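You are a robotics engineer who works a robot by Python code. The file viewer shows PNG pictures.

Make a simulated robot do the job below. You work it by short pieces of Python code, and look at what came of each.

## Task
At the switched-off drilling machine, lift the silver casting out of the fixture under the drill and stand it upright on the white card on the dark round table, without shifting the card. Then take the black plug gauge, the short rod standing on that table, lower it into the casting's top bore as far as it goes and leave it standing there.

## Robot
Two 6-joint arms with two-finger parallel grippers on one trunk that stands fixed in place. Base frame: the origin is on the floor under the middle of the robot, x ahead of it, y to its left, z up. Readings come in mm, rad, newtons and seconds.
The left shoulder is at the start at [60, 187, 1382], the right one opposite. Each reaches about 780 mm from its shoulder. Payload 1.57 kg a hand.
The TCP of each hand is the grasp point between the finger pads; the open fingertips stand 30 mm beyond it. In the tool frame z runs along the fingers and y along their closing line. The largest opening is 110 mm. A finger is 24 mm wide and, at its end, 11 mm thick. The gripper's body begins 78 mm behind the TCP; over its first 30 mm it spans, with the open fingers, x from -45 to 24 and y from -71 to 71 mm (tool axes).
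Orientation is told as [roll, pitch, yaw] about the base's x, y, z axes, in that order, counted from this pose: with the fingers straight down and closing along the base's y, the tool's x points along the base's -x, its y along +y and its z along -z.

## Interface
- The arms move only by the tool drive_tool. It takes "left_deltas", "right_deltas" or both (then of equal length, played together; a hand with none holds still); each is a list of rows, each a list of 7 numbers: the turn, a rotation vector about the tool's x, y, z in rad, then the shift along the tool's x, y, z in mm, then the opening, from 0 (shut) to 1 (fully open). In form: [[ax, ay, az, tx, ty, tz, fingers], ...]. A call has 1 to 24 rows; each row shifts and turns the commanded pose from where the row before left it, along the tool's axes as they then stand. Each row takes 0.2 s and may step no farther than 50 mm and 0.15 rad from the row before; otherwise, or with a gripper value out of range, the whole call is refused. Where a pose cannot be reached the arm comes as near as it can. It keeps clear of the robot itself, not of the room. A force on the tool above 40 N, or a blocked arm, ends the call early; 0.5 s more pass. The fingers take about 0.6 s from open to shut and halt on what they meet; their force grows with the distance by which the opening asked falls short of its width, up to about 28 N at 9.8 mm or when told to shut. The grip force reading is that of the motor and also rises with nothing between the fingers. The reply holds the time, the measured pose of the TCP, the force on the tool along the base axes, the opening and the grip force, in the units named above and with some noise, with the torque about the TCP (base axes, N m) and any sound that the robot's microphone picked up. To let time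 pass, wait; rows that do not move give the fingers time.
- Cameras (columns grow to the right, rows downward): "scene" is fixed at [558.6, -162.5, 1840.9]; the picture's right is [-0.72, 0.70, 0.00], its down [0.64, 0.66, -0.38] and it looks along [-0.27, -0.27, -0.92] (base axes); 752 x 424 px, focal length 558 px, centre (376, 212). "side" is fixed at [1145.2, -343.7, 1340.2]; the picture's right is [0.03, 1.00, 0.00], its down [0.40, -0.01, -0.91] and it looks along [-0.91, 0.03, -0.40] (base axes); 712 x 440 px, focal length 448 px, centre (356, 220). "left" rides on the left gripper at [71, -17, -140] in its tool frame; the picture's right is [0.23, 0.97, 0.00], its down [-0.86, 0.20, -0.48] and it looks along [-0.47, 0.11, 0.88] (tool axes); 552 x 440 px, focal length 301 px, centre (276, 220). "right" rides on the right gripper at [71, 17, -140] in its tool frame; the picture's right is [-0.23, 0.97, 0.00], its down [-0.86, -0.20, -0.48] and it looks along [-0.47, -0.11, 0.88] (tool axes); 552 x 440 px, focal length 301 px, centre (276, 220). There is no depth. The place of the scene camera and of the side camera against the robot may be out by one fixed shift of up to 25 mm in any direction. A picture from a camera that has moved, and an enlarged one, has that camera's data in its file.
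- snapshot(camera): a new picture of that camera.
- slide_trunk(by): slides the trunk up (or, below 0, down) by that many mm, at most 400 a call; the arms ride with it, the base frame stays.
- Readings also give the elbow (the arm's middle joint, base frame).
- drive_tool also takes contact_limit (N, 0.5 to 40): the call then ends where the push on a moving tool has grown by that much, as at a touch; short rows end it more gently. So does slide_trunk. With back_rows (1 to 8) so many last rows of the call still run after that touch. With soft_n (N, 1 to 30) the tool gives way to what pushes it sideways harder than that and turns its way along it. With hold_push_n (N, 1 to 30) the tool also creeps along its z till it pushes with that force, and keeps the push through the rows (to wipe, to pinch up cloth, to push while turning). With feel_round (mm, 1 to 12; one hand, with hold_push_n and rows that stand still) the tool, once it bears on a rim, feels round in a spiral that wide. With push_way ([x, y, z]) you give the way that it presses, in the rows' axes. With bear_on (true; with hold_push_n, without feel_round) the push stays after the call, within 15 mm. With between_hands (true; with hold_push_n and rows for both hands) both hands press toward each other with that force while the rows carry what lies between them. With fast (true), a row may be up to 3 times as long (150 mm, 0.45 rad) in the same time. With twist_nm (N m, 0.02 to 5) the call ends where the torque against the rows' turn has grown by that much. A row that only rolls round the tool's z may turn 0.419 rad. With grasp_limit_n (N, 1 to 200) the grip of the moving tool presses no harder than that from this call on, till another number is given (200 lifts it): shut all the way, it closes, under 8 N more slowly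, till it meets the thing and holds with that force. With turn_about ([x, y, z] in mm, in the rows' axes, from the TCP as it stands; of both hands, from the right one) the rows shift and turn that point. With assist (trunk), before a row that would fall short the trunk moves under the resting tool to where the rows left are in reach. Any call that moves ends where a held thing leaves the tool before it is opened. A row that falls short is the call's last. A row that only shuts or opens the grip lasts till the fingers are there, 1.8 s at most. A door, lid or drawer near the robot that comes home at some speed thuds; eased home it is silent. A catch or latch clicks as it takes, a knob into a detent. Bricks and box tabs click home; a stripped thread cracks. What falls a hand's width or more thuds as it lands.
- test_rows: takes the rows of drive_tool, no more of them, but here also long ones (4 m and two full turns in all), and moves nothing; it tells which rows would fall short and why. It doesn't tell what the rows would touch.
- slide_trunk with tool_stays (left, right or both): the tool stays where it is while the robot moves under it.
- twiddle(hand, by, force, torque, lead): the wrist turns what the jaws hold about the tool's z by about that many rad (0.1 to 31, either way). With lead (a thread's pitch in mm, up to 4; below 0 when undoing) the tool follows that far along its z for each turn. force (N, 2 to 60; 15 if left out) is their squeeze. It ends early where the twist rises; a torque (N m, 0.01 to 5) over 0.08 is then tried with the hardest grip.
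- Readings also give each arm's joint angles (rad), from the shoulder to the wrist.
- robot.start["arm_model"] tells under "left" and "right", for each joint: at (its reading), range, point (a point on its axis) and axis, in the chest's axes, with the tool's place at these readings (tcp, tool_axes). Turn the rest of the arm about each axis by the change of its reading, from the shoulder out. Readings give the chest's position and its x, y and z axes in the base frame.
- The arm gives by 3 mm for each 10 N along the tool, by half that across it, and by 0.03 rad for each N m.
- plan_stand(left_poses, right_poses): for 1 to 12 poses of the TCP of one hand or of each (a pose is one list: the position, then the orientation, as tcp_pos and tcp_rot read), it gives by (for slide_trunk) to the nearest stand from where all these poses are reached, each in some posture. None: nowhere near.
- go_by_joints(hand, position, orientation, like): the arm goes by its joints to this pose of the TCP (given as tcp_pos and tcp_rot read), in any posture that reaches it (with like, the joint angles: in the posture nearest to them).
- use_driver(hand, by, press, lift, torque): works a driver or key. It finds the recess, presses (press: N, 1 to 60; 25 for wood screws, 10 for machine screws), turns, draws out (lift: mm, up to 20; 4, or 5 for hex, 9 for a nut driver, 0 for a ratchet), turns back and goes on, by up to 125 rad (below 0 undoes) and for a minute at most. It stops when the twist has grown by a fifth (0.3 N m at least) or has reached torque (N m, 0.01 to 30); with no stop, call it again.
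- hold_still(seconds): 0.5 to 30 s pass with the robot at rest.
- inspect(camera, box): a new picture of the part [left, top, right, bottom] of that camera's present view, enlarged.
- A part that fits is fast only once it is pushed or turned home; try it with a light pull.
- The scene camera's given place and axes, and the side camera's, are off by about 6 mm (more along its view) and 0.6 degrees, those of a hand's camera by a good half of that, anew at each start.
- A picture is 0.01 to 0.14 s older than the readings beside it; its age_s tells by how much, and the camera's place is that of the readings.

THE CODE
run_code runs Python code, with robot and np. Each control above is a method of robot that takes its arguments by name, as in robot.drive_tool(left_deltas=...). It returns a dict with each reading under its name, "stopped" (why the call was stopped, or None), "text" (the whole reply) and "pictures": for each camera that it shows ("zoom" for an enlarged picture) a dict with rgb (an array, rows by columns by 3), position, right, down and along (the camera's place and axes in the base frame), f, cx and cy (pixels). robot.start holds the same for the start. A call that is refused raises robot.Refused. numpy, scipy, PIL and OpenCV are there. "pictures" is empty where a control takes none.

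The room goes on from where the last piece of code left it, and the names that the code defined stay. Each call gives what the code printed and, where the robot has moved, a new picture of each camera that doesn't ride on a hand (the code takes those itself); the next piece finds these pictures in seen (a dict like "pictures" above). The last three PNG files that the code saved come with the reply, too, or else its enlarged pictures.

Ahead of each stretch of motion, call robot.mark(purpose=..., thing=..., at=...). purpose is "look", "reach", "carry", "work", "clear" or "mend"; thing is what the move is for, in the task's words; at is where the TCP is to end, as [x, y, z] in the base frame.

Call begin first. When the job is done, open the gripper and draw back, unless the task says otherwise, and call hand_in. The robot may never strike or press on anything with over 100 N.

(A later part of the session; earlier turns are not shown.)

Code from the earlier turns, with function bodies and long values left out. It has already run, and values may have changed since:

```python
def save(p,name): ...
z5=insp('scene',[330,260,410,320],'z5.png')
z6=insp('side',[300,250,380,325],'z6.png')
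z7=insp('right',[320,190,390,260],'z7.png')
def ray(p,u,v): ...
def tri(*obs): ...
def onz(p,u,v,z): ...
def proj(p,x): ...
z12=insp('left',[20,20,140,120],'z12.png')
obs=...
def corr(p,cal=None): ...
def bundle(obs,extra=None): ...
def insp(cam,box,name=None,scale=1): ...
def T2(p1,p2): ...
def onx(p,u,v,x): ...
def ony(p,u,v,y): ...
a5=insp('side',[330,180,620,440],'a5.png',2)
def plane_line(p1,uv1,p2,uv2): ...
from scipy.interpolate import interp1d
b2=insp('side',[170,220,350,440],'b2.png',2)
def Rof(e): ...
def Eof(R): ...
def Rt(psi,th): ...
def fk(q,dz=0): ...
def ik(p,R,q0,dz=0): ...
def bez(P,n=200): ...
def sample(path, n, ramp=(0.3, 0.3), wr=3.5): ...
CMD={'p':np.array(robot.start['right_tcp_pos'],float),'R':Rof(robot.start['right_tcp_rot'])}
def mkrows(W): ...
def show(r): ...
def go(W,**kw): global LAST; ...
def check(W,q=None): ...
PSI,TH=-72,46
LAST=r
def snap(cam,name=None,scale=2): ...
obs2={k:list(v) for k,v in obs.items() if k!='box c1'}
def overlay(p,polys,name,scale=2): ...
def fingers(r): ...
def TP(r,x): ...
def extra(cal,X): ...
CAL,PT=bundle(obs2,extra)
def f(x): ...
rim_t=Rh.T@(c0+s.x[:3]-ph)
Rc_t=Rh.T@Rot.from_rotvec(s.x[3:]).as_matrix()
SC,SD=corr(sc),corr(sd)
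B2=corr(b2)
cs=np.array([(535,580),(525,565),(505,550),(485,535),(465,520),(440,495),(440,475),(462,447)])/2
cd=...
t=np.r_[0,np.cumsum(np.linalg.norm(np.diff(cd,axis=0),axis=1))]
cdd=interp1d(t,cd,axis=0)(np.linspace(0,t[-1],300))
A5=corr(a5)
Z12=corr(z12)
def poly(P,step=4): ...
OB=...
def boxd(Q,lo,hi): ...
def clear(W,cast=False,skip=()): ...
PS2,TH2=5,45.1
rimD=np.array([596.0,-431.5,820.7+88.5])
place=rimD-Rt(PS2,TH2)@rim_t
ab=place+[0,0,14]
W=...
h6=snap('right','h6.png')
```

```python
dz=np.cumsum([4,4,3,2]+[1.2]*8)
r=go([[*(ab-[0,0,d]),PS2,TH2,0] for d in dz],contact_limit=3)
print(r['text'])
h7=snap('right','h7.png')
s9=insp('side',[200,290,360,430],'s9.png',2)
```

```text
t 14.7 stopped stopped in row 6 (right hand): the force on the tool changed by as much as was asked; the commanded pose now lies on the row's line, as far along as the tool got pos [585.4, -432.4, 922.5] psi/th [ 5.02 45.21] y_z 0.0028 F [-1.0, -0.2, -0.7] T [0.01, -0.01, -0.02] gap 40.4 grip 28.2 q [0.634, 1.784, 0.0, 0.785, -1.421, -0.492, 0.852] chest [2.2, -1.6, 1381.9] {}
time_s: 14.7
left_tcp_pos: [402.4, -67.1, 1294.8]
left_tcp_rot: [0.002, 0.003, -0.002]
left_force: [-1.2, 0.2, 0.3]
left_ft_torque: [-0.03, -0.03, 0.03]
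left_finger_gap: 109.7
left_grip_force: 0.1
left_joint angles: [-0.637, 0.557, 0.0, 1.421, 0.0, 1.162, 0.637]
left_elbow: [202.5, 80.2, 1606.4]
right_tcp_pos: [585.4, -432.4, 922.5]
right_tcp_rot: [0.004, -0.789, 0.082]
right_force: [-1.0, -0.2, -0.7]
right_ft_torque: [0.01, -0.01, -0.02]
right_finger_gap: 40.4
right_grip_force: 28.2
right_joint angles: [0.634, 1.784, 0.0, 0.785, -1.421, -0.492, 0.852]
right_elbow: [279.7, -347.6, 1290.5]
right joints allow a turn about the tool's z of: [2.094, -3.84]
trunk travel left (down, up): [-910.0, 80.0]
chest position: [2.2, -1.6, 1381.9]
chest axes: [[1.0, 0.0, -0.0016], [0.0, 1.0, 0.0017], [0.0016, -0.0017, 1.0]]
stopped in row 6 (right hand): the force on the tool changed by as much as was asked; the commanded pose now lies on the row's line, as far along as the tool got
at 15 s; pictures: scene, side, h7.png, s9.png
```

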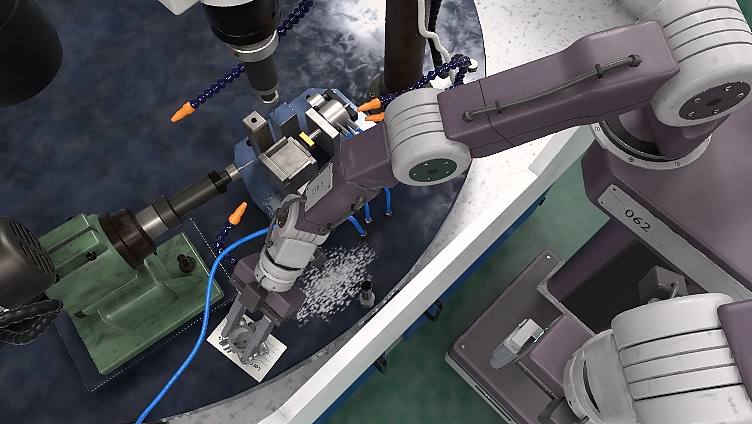

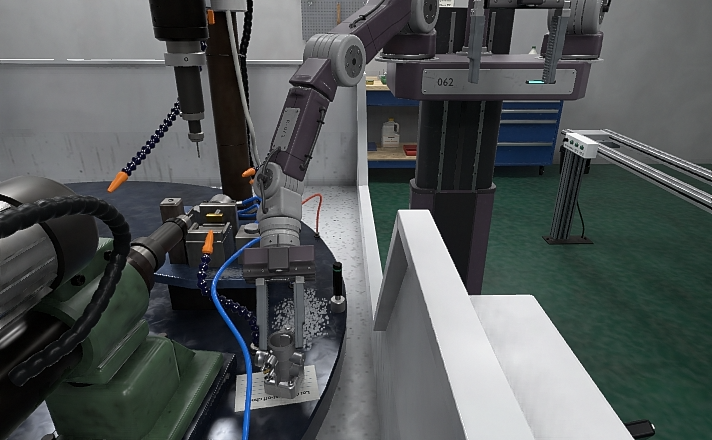

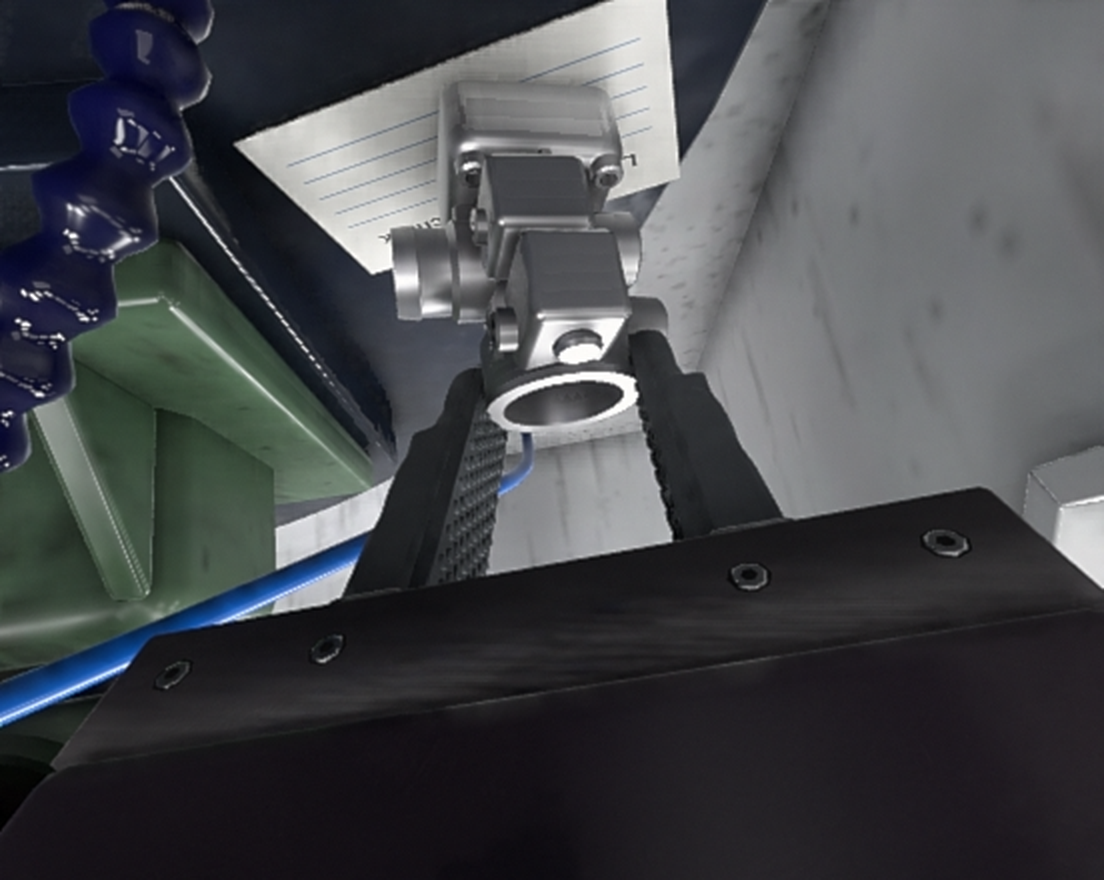

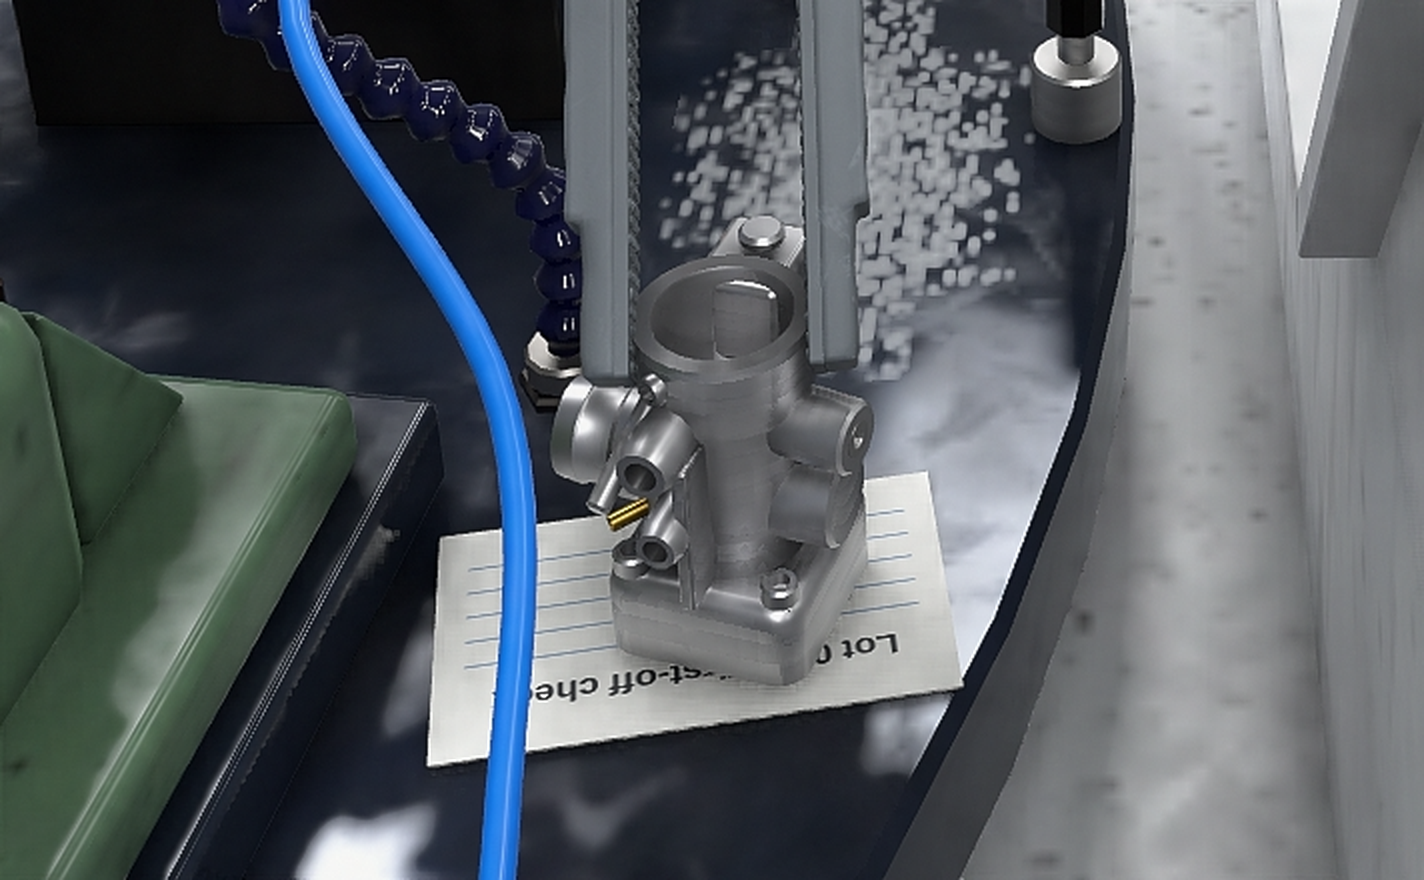

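```python
Z7,Z5,Z6,H7,S9=corr(z7),corr(z5),corr(z6),corr(h7),corr(s9)
print('wall inner top',plane_line(Z7,(507,300),Z12,(431,130)))
print('bend',tri((H7,1028/2,483/2),(S9,1299/2,257/2)),tri((H7,1058/2,514/2),(SC,557/2,818/2)))
gt=PT['gauge top']
for nm,P,vs in [('scene',Z5,[(338,147),(368,150),(388,173),(384,200),(362,217),(331,215),(312,193),(316,165)]),('right',Z7,[(266,293),(291,290),(309,301),(311,321),(296,335),(271,338),(253,327),(251,307)])]:
    V=np.array([onz(P,u,v,gt[2]) for u,v in vs]);V-=V.mean(0);print(nm,np.degrees(np.arctan2(V[:,1],V[:,0]))%45,np.linalg.norm(V,axis=1))
for nm,(u,v) in dict(hl=(303,296),hr=(386,296),bl=(303,345),br=(386,345),handl=(315,170),handr=(370,170),hb=(343,258),top=(341,81)).items(): print(nm,onx(Z6,u,v,gt[0]))
q=np.array(LAST['right_joint angles'])
for th in (30,35):
  for ps in (0,10):
    R=Rt(ps,th);gg=np.array([gt[0],gt[1],906])-13*R[:,2];print(th,ps,gg,ik(gg,R,[.6,1.4,0,1.9,-.4,-.7,-.2]));clear([[*gg,ps,th,.4]],skip=('gauge',))
    for z in (1010,965): print('   ins',ik(np.array([596,-431.5,z])-13*R[:,2],R,q))
```

```text
wall inner top (array([ 369.54, -295.34,  960.5 ]), array([ 375.53, -295.34,  960.5 ]))
bend (array([ 629.21, -294.2 ,  952.88]), array([1.22, 1.22])) (array([ 619.92, -294.6 ,  964.57]), array([0.12, 0.12]))
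scene [19.14 17.54 15.1  17.97 19.92 16.65 16.85 17.98] [9.32 9.19 9.51 9.34 9.07 9.25 9.51 9.31]
right [22.71 19.08 17.73 17.16 22.94 18.96 17.36 16.78] [8.82 8.38 8.71 9.25 8.88 8.44 8.75 9.23]
hl [ 385.65 -362.46  839.73]
hr [ 385.65 -333.97  839.37]
bl [ 385.65 -362.79  819.58]
br [ 385.65 -334.04  819.19]
handl [ 385.65 -357.64  889.87]
handr [ 385.65 -339.18  889.67]
hb [ 385.65 -348.59  854.94]
top [ 385.65 -348.57  923.91]
30 0 [ 379.15 -348.45  917.26] (array([ 0.69,  1.46,  0.  ,  1.94, -0.49, -0.74, -0.24]), np.float64(1.7575190416779644e-13))
[ 379.1 -348.4  917.3    0.    30.     0.4] {'wall': ('body', 13)}
   ins (array([ 0.54,  1.39,  0.  ,  1.05, -2.31, -0.36,  1.86]), np.float64(1.3258382134041846e-13))
   ins (array([ 0.54,  1.55,  0.  ,  0.89, -2.32, -0.36,  1.87]), np.float64(1.8698181103754514e-13))
30 10 [ 379.25 -349.58  917.26] (array([ 0.75,  1.46,  0.  ,  1.88, -0.71, -0.66, -0.26]), np.float64(3.000996459679214e-13))
[ 379.2 -349.6  917.3   10.    30.     0.4] {'hose': ('body', 43), 'wall': ('body', 14)}
   ins (array([ 0.58,  1.44,  0.  ,  0.92, -2.37, -0.51,  1.76]), np.float64(3.0449376270430796e-13))
   ins (array([ 0.58,  1.61,  0.  ,  0.72, -2.4 , -0.53,  1.79]), np.float64(4.901520974906376e-13))
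35 0 [ 378.19 -348.45  916.65] (array([ 0.74,  1.51,  0.  ,  1.94, -0.53, -0.87, -0.28]), np.float64(8.424041201053435e-13))
[ 378.2 -348.4  916.6    0.    35.     0.4] {'wall': ('body', 7)}
   ins (array([ 0.56,  1.37,  0.  ,  1.15, -1.82, -0.32,  1.36]), np.float64(7.84639049921774e-12))
   ins (array([ 0.56,  1.53,  0.  ,  1.  , -1.82, -0.32,  1.35]), np.float64(2.9451211594063507e-13))
35 10 [ 378.3  -349.74  916.65] (array([ 0.8 ,  1.5 ,  0.  ,  1.88, -0.75, -0.77, -0.29]), np.float64(2.226953365864642e-12))
[ 378.3 -349.7  916.6   10.    35.     0.4] {'hose': ('body', 40), 'wall': ('body', 8)}
   ins (array([ 0.6 ,  1.43,  0.  ,  1.01, -2.06, -0.48,  1.43]), np.float64(8.196347994323136e-13))
   ins (array([ 0.6 ,  1.59,  0.  ,  0.83, -2.09, -0.48,  1.46]), np.float64(2.744977774740514e-13))
at 15 s; pictures: none, as the robot has not moved
```

```python
PS3,TH3=-4,30
Rg=Rt(PS3,TH3);gg=np.array([gt[0],gt[1],909])-14*Rg[:,2];ga=gg+[0,0,45]
CMD['R']=Rt(PS2,TH2);p0=CMD['p'].copy();z2_=Rt(PS2,TH2)[:,2]
Wr=sample(bez([[*p0,PS2,TH2,.56],[*(p0-60*z2_),PS2,TH2,.56],[*(p0-115*z2_),3,40,.5],[400,-365,1015,PS3,TH3,.4],[ga[0],ga[1],1005,PS3,TH3,.4],[*ga,PS3,TH3,.4]]),13,(.35,.35))
Wr[:5,5]=.56
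clear(Wr);check(Wr)
```

```text
[ 581.8 -432.7  926.1    5.    45.1    0.6] {'hose': ('fing', 15), 'cool': ('body', 38)}
[ 571.6 -433.4  936.1    4.9   44.9    0.6] {'hose': ('fing', 17)}
[ 555.5 -433.2  950.4    4.6   44.2    0.6] {'hose': ('fing', 24)}
[ 534.5 -430.1  965.8    3.8   42.7    0.6] {'hose': ('body', 35)}
[ 511.3 -423.4  978.9    2.8   40.8    0.6] {'hose': ('body', 44)}
[ 487.7 -413.8  988.9    1.6   38.7    0.5] {}
[ 464.  -402.2  996.     0.3   36.6    0.5] {}
[ 440.4 -389.  1000.3   -1.    34.5    0.4] {}
[ 417.1 -374.6 1001.2   -2.3   32.6    0.4] {'wall': ('fing', 40)}
[ 395.9 -360.5  996.8   -3.3   31.     0.4] {'gauge': ('fing', 42), 'wall': ('fing', 26)}
[ 382.1 -350.6  984.5   -3.9   30.1    0.4] {'gauge': ('fing', 27), 'wall': ('fing', 16)}
[ 378.8 -348.1  971.1   -4.    30.     0.4] {'gauge': ('fing', 13), 'wall': ('fing', 13)}
[ 378.7 -348.   966.1   -4.    30.     0.4] {'gauge': ('fing', 8), 'wall': ('fing', 12)}
max step 27.531465004013995 0.0433010220275103
[ 581.8 -432.7  926.1    5.    45.1    0.6] [ 0.64  1.78  0.    0.8  -1.43 -0.5   0.85] 0.0 cam [ 432. -429.  975.]
[ 571.6 -433.4  936.1    4.9   44.9    0.6] [ 0.65  1.7   0.    0.94 -1.33 -0.51  0.72] 0.0 cam [ 422. -429.  985.]
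[ 555.5 -433.2  950.4    4.6   44.2    0.6] [ 0.67  1.6   0.    1.13 -1.22 -0.53  0.58] 0.0 cam [ 406. -428. 1001.]
[ 534.5 -430.1  965.8    3.8   42.7    0.6] [ 0.69  1.49  0.    1.32 -1.11 -0.54  0.44] 0.0 cam [ 387. -423. 1020.]
[ 511.3 -423.4  978.9    2.8   40.8    0.6] [ 0.7   1.4   0.    1.5  -1.   -0.55  0.32] 0.0 cam [ 365. -413. 1038.]
[ 487.7 -413.8  988.9    1.6   38.7    0.5] [ 0.7   1.32  0.    1.66 -0.89 -0.56  0.21] 0.0 cam [ 344. -401. 1054.]
[ 464.  -402.2  996.     0.3   36.6    0.5] [ 0.7   1.26  0.    1.8  -0.78 -0.58  0.1 ] 0.0 cam [ 323. -386. 1066.]
[ 440.4 -389.  1000.3   -1.    34.5    0.4] [ 0.69  1.21  0.    1.93 -0.68 -0.6   0.01] 0.0 cam [ 303. -370. 1075.]
[ 417.1 -374.6 1001.2   -2.3   32.6    0.4] [ 0.68  1.18  0.    2.04 -0.57 -0.63 -0.08] 0.0 cam [ 283. -352. 1081.]
[ 395.9 -360.5  996.8   -3.3   31.     0.4] [ 0.67  1.19  0.    2.12 -0.49 -0.68 -0.15] 0.0 cam [ 264. -336. 1080.]
[ 382.1 -350.6  984.5   -3.9   30.1    0.4] [ 0.66  1.23  0.    2.15 -0.43 -0.74 -0.2 ] 0.0 cam [ 252. -325. 1070.]
[ 378.8 -348.1  971.1   -4.    30.     0.4] [ 0.66  1.28  0.    2.13 -0.42 -0.76 -0.21] 0.0 cam [ 249. -322. 1057.]
[ 378.7 -348.   966.1   -4.    30.     0.4] [ 0.66  1.3   0.    2.12 -0.41 -0.76 -0.22] 0.0 cam [ 249. -322. 1052.]
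every row is in reach
at 15 s; pictures: scene, side
```

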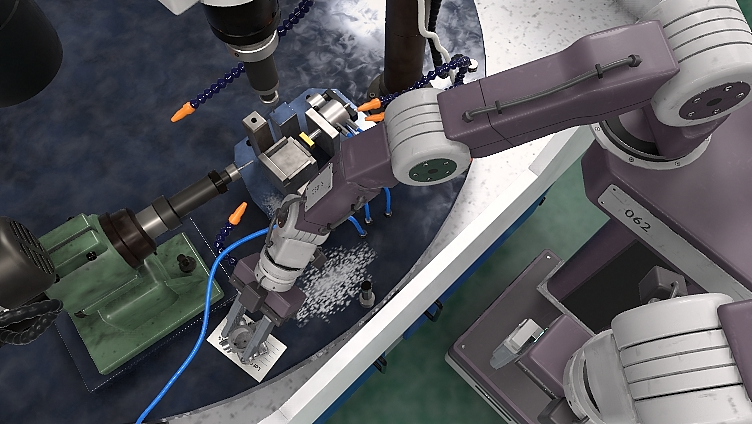

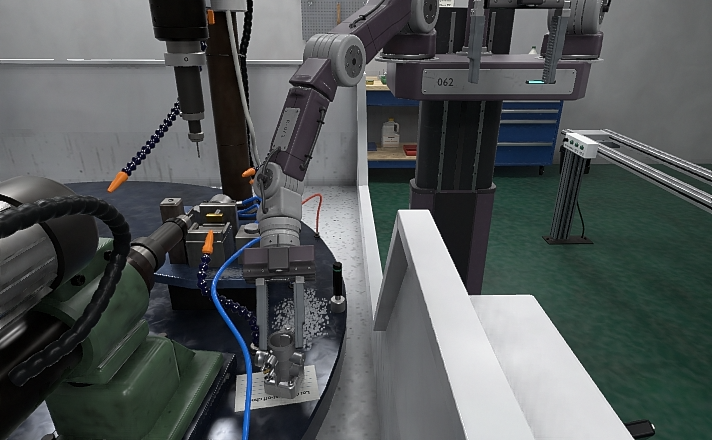

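```python
p1=p0-45*z2_
robot.mark(purpose='clear',thing='silver casting',at=p1.tolist())
r=go([[*p0,PS2,TH2,.54]]+[[*(p0-d*z2_),PS2,TH2,.54] for d in (6,22,45)])
if not r['stopped']:
    robot.mark(purpose='reach',thing='black plug gauge',at=gg.tolist())
    Wr=sample(bez([[*p1,PS2,TH2,.54],[*(p0-115*z2_),3,40,.5],[400,-365,1015,PS3,TH3,.37],[ga[0],ga[1],1005,PS3,TH3,.37],[*ga,PS3,TH3,.37]]),10,(.2,.4))
    r=go(Wr);print(ga)
h8=snap('right','h8.png')
s10=insp('side',[200,290,360,430],'s10.png',2)
s11=insp('scene',[180,290,320,400],'s11.png',2)
```

```text
t 16.2 stopped None pos [553.5, -434.9, 955.2] psi/th [ 4.78 45.26] y_z 0.0007 F [0.4, -0.5, -0.2] T [0.01, -0.02, -0.01] gap 59.1 grip 0.0 q [0.684, 1.578, 0.0, 1.166, -1.182, -0.562, 0.525] chest [1.3, -1.9, 1381.1] {}
t 18.7 stopped None pos [378.1, -347.8, 967.0] psi/th [-4.35 29.97] y_z -0.0026 F [0.0, 0.9, 0.4] T [0.01, -0.01, 0.0] gap 42.6 grip 0.2 q [0.651, 1.288, 0.0, 2.131, -0.4, -0.77, -0.222] chest [1.5, -1.6, 1381.1] {}
[ 378.66 -347.96  966.12]
at 19 s; pictures: scene, side, h8.png, s10.png, s11.png
```

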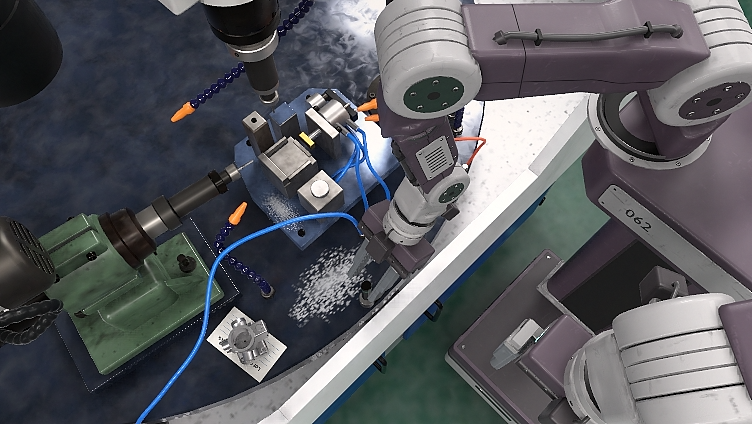

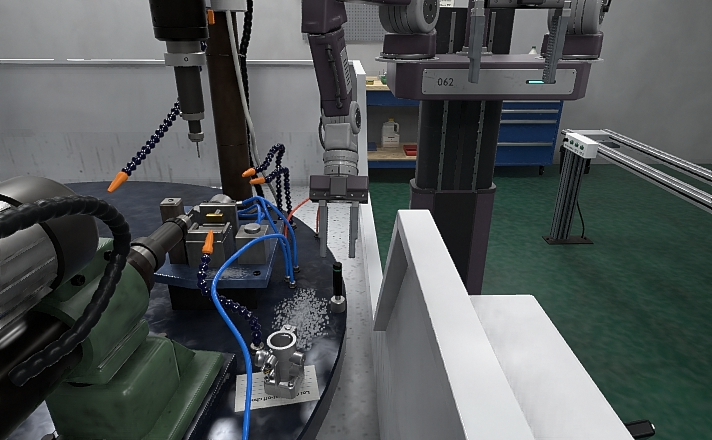

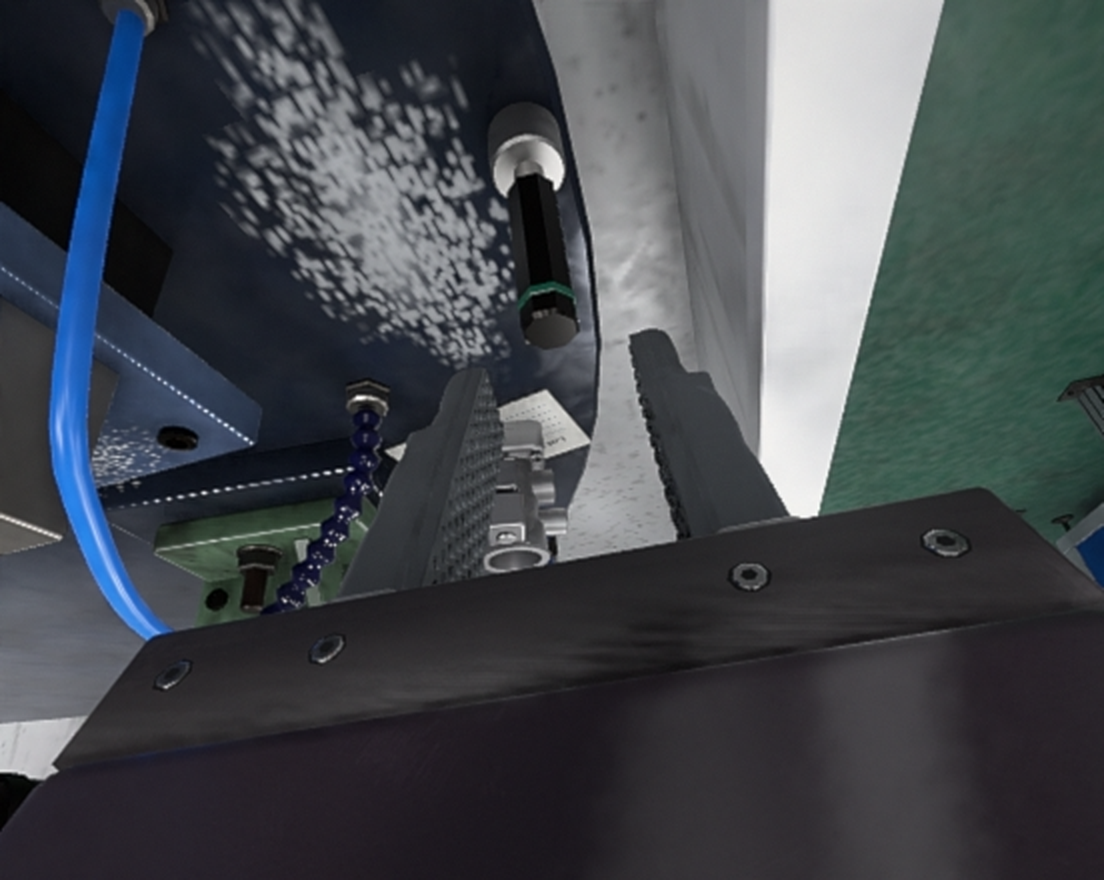

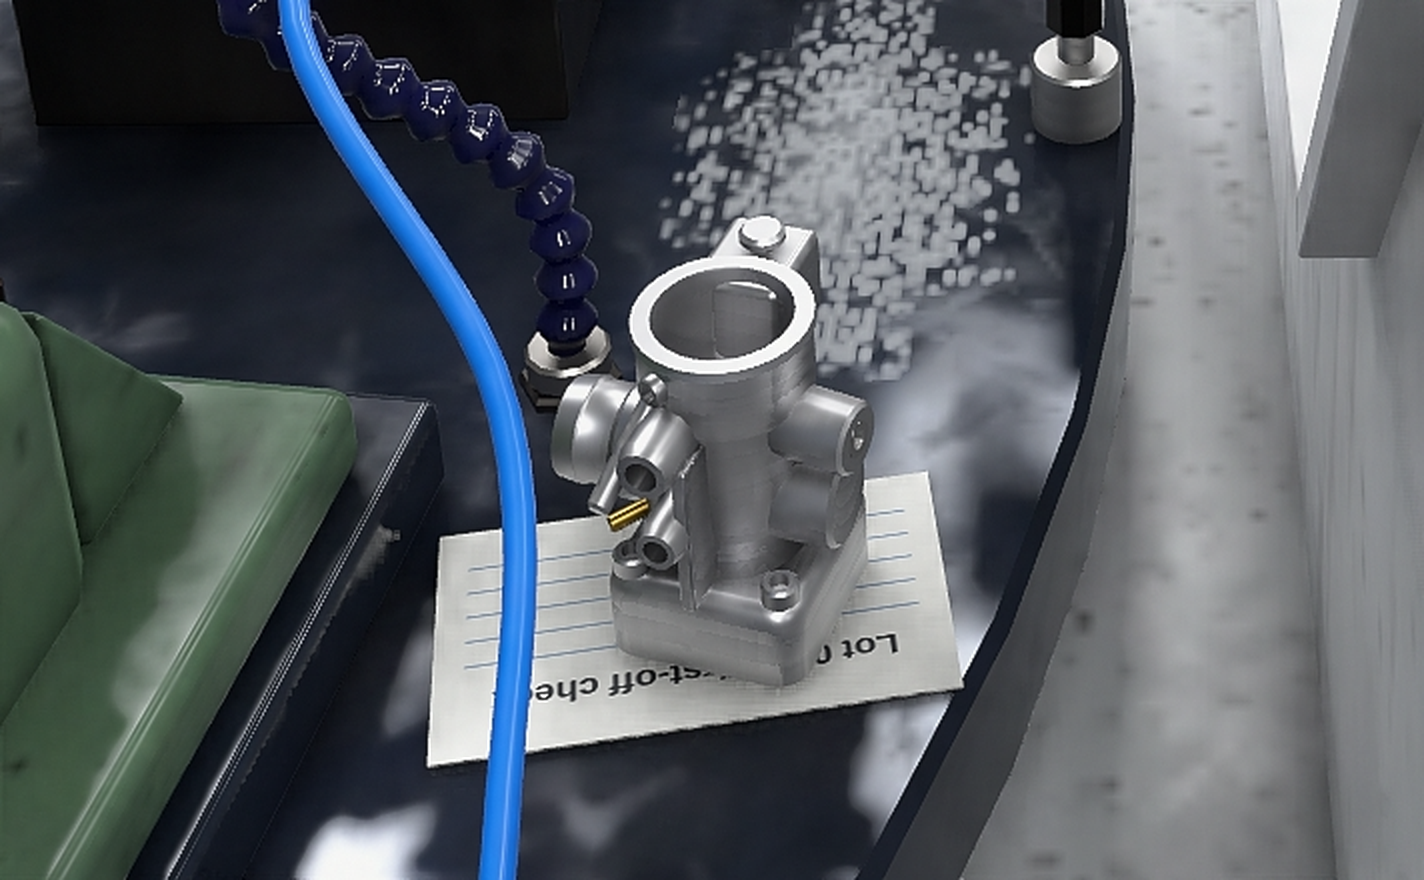

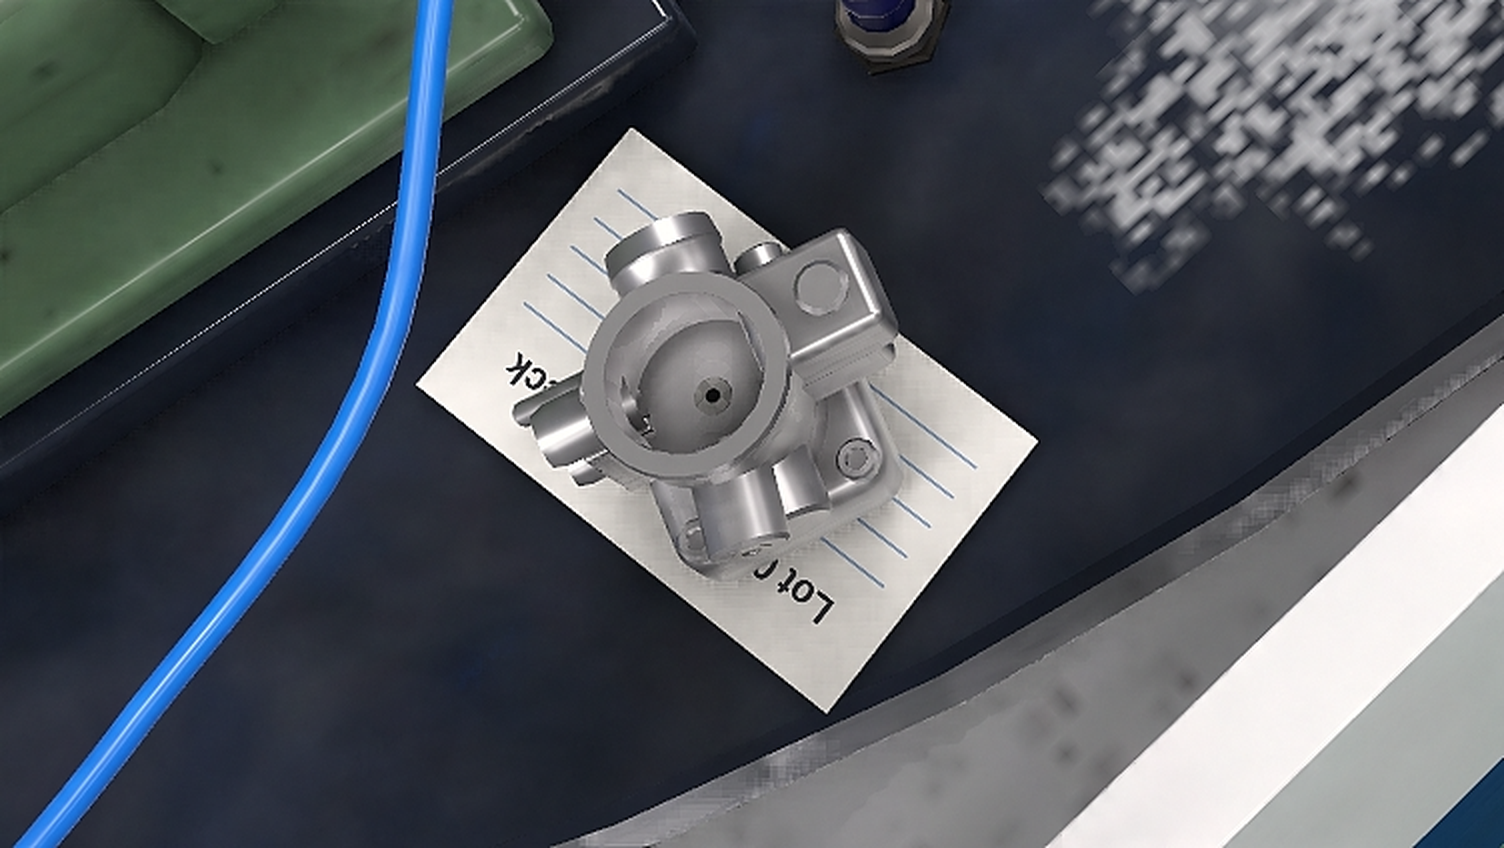

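```python
h9=insp('right',[210,40,330,185],'h9.png',2)
obs2['gauge top']=obs['gauge top']+[(h8,551/2,331/2)]
obs2['bore2']=[(s10,722/2,312/2),(s11,686/2,373/2),(h8,517/2,559/2)]
obs2['card a']=obs['card a']+[(h6,233/2,110/2),(h7,234/2,144/2)]
obs2['card c']=obs['card c']+[(h6,672/2,152/2),(h7,680/2,177/2),(h8,591/2,443/2)]
obs2['card d']=obs['card d']+[(h6,369/2,250/2),(h7,372/2,274/2)]
obs2['card b']=obs['card b']+[(h8,547/2,389/2)]
CAL,PT=bundle(obs2,extra)
S10,S11,H8=corr(s10),corr(s11),corr(h8)
B=PT['bore2'];print('by the hand',p0+Rt(PS2,TH2)@rim_t)
print('floor',ony(S11,712/2,396/2,B[1]))
print('protrusions',[ (onz(S11,u/2,v/2,z)-B).round(1) for u,v,z in [(739,316,908),(757,355,908),(640,402,900),(653,428,890)]])
print('wall',plane_line(H8,(766/2,200/2),corr(z12),(431,130)))
e1=insp('scene',[215,315,275,365],'e1.png',2)
```

```text
bore top [ 334.36 -602.52 1057.9 ] +- [0.41 0.58 0.61] [[-0.1, 0.1], [-0.9, 0.3], [2.3, -2.4], [0.2, 1.5]]
plug top [ 330.24 -569.17 1057.65] +- [0.39 0.51 0.6 ] [[0.0, 0.0], [-0.2, -0.5], [-0.3, 1.2], [-0.7, -1.0]]
button [ 333.64 -516.95  980.17] +- [0.66 0.57 0.85] [[0.7, 0.5], [0.2, 0.1], [-0.8, 0.5]]
gauge top [ 385.86 -348.24  924.02] +- [0.55 0.47 0.88] [[0.7, -0.0], [0.4, 0.7], [-0.1, 0.7], [-0.3, -0.1], [-0.9, 0.2]]
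card a [ 571.73 -512.98  821.25] +- [0.8  0.62 1.1 ] [[-0.5, -1.4], [0.1, -0.1], [0.6, 0.4], [0.9, 0.5], [-0.5, -0.7]]
card b [ 550.12 -386.94  821.03] +- [0.88 0.6  1.13] [[0.4, 0.1], [-0.2, 0.0], [0.0, 0.1], [-0.5, 0.3]]
card c [ 625.43 -373.97  821.47] +- [0.97 0.58 1.04] [[-0.6, 0.4], [0.5, -0.3], [0.1, -0.5], [-0.0, 0.3], [-1.0, -0.0], [0.2, -0.4]]
card d [ 647.08 -499.64  821.62] +- [0.99 0.65 1.06] [[-0.1, -0.2], [-0.2, -0.1], [-0.3, 0.4], [1.0, -0.7], [-0.0, -0.7]]
drill tip [ 334.91 -602.32 1121.86] +- [0.63 0.8  0.91] [[-0.2, -0.2], [0.5, 0.1], [0.0, -0.3]]
post screw [ 344.11 -663.49 1042.47] +- [0.46 0.75 0.67] [[0.4, 0.5], [-0.4, 0.0], [-0.1, 0.3]]
screw flange [ 353.84 -582.63  996.15] +- [0.44 0.61 0.74] [[-0.1, -0.5], [0.8, 0.7], [0.1, 0.4]]
plate screw [ 160.82 -501.88  915.21] +- [0.72 0.7  1.33] [[0.4, 0.8], [-0.2, -0.3], [-0.6, 0.1]]
red fit [  50.09 -407.5   832.53] +- [0.91 0.78 1.82] [[-1.3, 1.2], [0.6, -0.9], [-0.5, -0.8]]
blue fit1 [ 232.8  -446.44  830.22] +- [0.86 0.76 1.51] [[0.3, -1.3], [1.2, 0.8], [-0.5, 1.1]]
blue fit3 [ 299.64 -448.85  830.51] +- [0.86 0.74 1.43] [[1.4, -0.6], [0.1, 0.7], [-0.5, 1.6]]
box c2 [ 304.02 -490.05  970.86] +- [0.72 0.64 1.04] [[0.6, 1.4], [0.1, -0.6], [-1.7, 0.2]]
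post c1 [ 357.96 -677.76 1040.61] +- [0.46 0.75 0.66] [[-1.1, 0.3], [0.5, -0.5], [-0.8, -0.3]]
post c2 [ 330.65 -678.01 1040.52] +- [0.45 0.76 0.67] [[-0.9, -0.8], [0.7, -0.2], [0.0, -0.8]]
h tip [ 391.87 -610.44 1031.74] +- [0.47 0.62 0.65] [[1.0, -0.2], [-2.1, -1.8], [0.7, -2.0]]
noz3 [ 451.02 -561.96 1026.54] +- [0.82 0.79 1.02] [[0.6, 0.0], [-0.5, 0.2], [0.5, 0.4]]
bore2 [ 595.86 -430.74  911.94] +- [1.   0.71 1.17] [[0.8, 0.4], [-0.1, -0.3], [-1.1, 0.7]]
scene [-2.67  6.68 10.03] [0.47, 0.27, 0.05]
side [ 1.29  6.8  13.24] [0.01, 0.2, -0.35]
left [0.71 1.19 0.94] [-0.18, 0.27, -0.18]
right [-0.61 -2.23 -0.47] [-0.23, -0.59, -0.03]
cost 31.006478495087855
by the hand [ 595.67 -431.41  911.94]
floor [ 596.17 -430.74  884.38]
protrusions [array([-15.8,  -2.6,  -3.9]), array([-13.3,   6.7,  -3.9]), array([ 11.7,  -5.5, -11.9]), array([ 13.8,  -2. , -21.9])]
wall (array([ 325.61, -294.32,  962.63]), array([ 375.59, -294.32,  962.63]))
at 19 s; pictures: h9.png, e1.png
```

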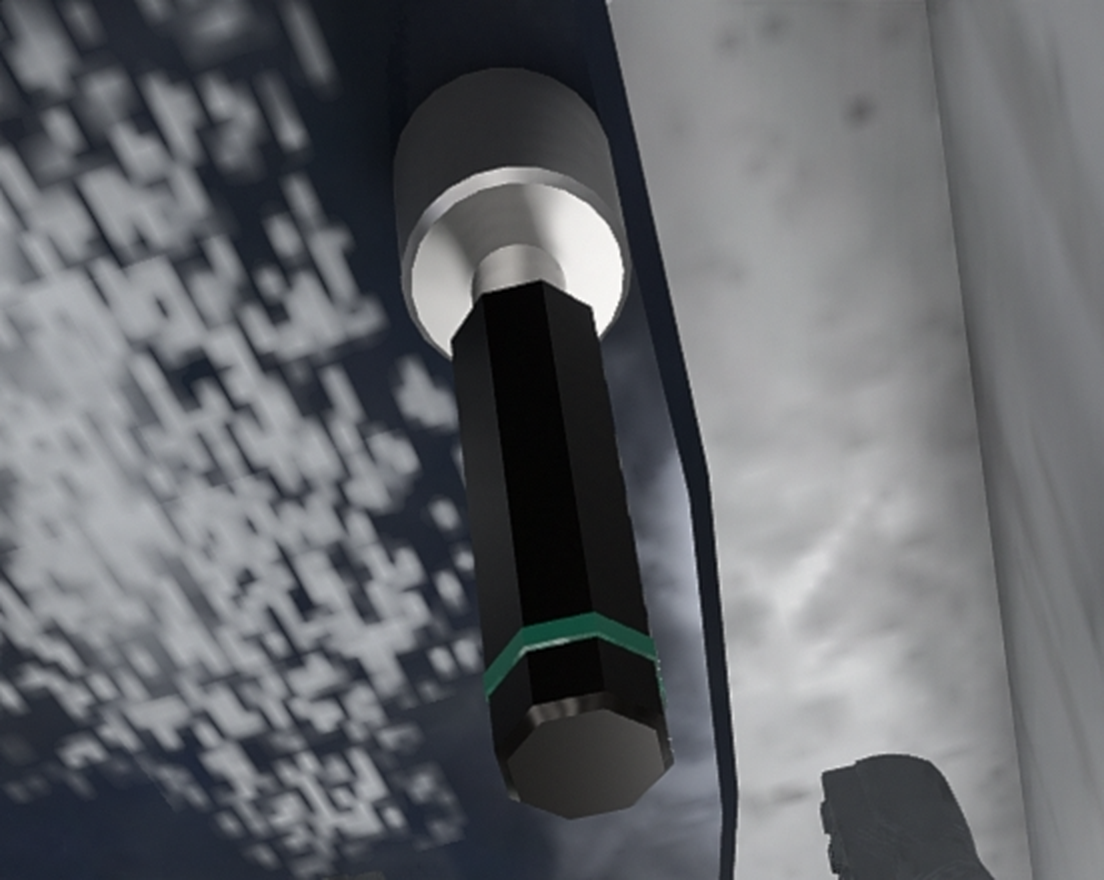

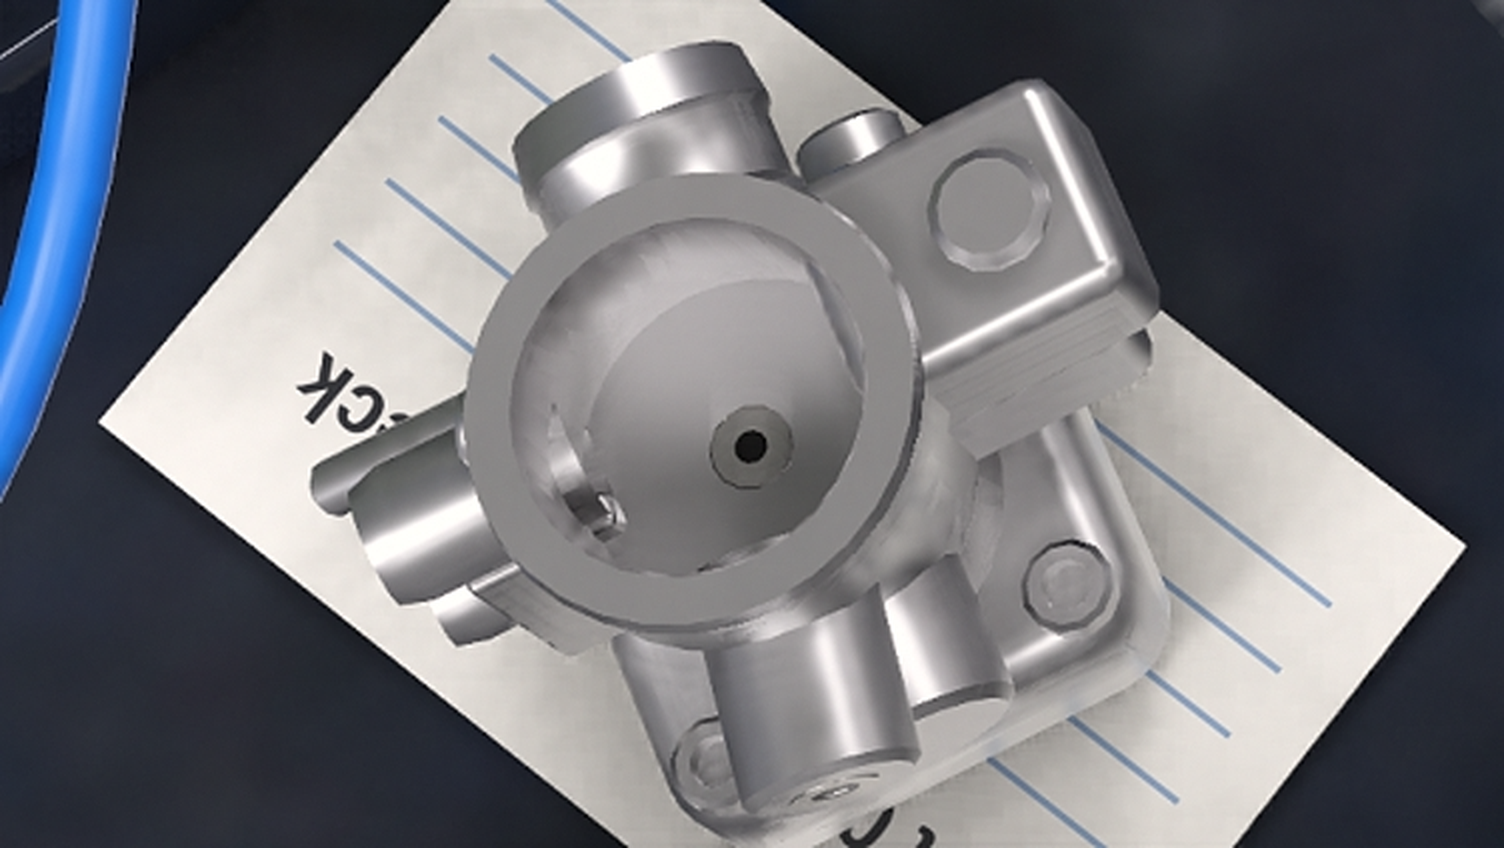

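```python
gt=PT['gauge top'];gg=np.array([gt[0],gt[1],908.5])-14*Rg[:,2]
robot.mark(purpose='reach',thing='black plug gauge',at=gg.tolist())
r=go(sample(bez([[*CMD['p'],PS3,TH3,.37],[*gg,PS3,TH3,.33]]),5,(.3,.5)));print(gg)
box=[200,60,350,250]
g0=insp('right',box,'g0.png',2)
if not r['stopped'] and np.linalg.norm(r['right_force'])<3:
    r=go([[*gg,PS3,TH3,0]]);rg2=r
g1=insp('right',box,'g1.png',2)
s12=insp('side',[290,200,390,325],'s12.png',2)
```

```text
t 20.1 stopped None pos [379.9, -348.0, 921.3] psi/th [-4.24 29.85] y_z -0.0009 F [-0.2, -0.9, 0.1] T [-0.04, -0.01, -0.01] gap 36.5 grip 0.0 q [0.651, 1.449, 0.0, 1.981, -0.4, -0.778, -0.225] chest [1.5, -1.7, 1381.1] {}
[ 378.88 -347.75  920.62]
t 20.8 stopped None pos [379.9, -348.1, 921.0] psi/th [-4.24 29.85] y_z -0.0009 F [-0.6, -0.6, -0.7] T [-0.04, 0.03, 0.01] gap 17.4 grip 27.9 q [0.651, 1.45, 0.0, 1.981, -0.4, -0.777, -0.225] chest [1.5, -1.8, 1381.1] {}
at 21 s; pictures: scene, side, g0.png, g1.png, s12.png
```

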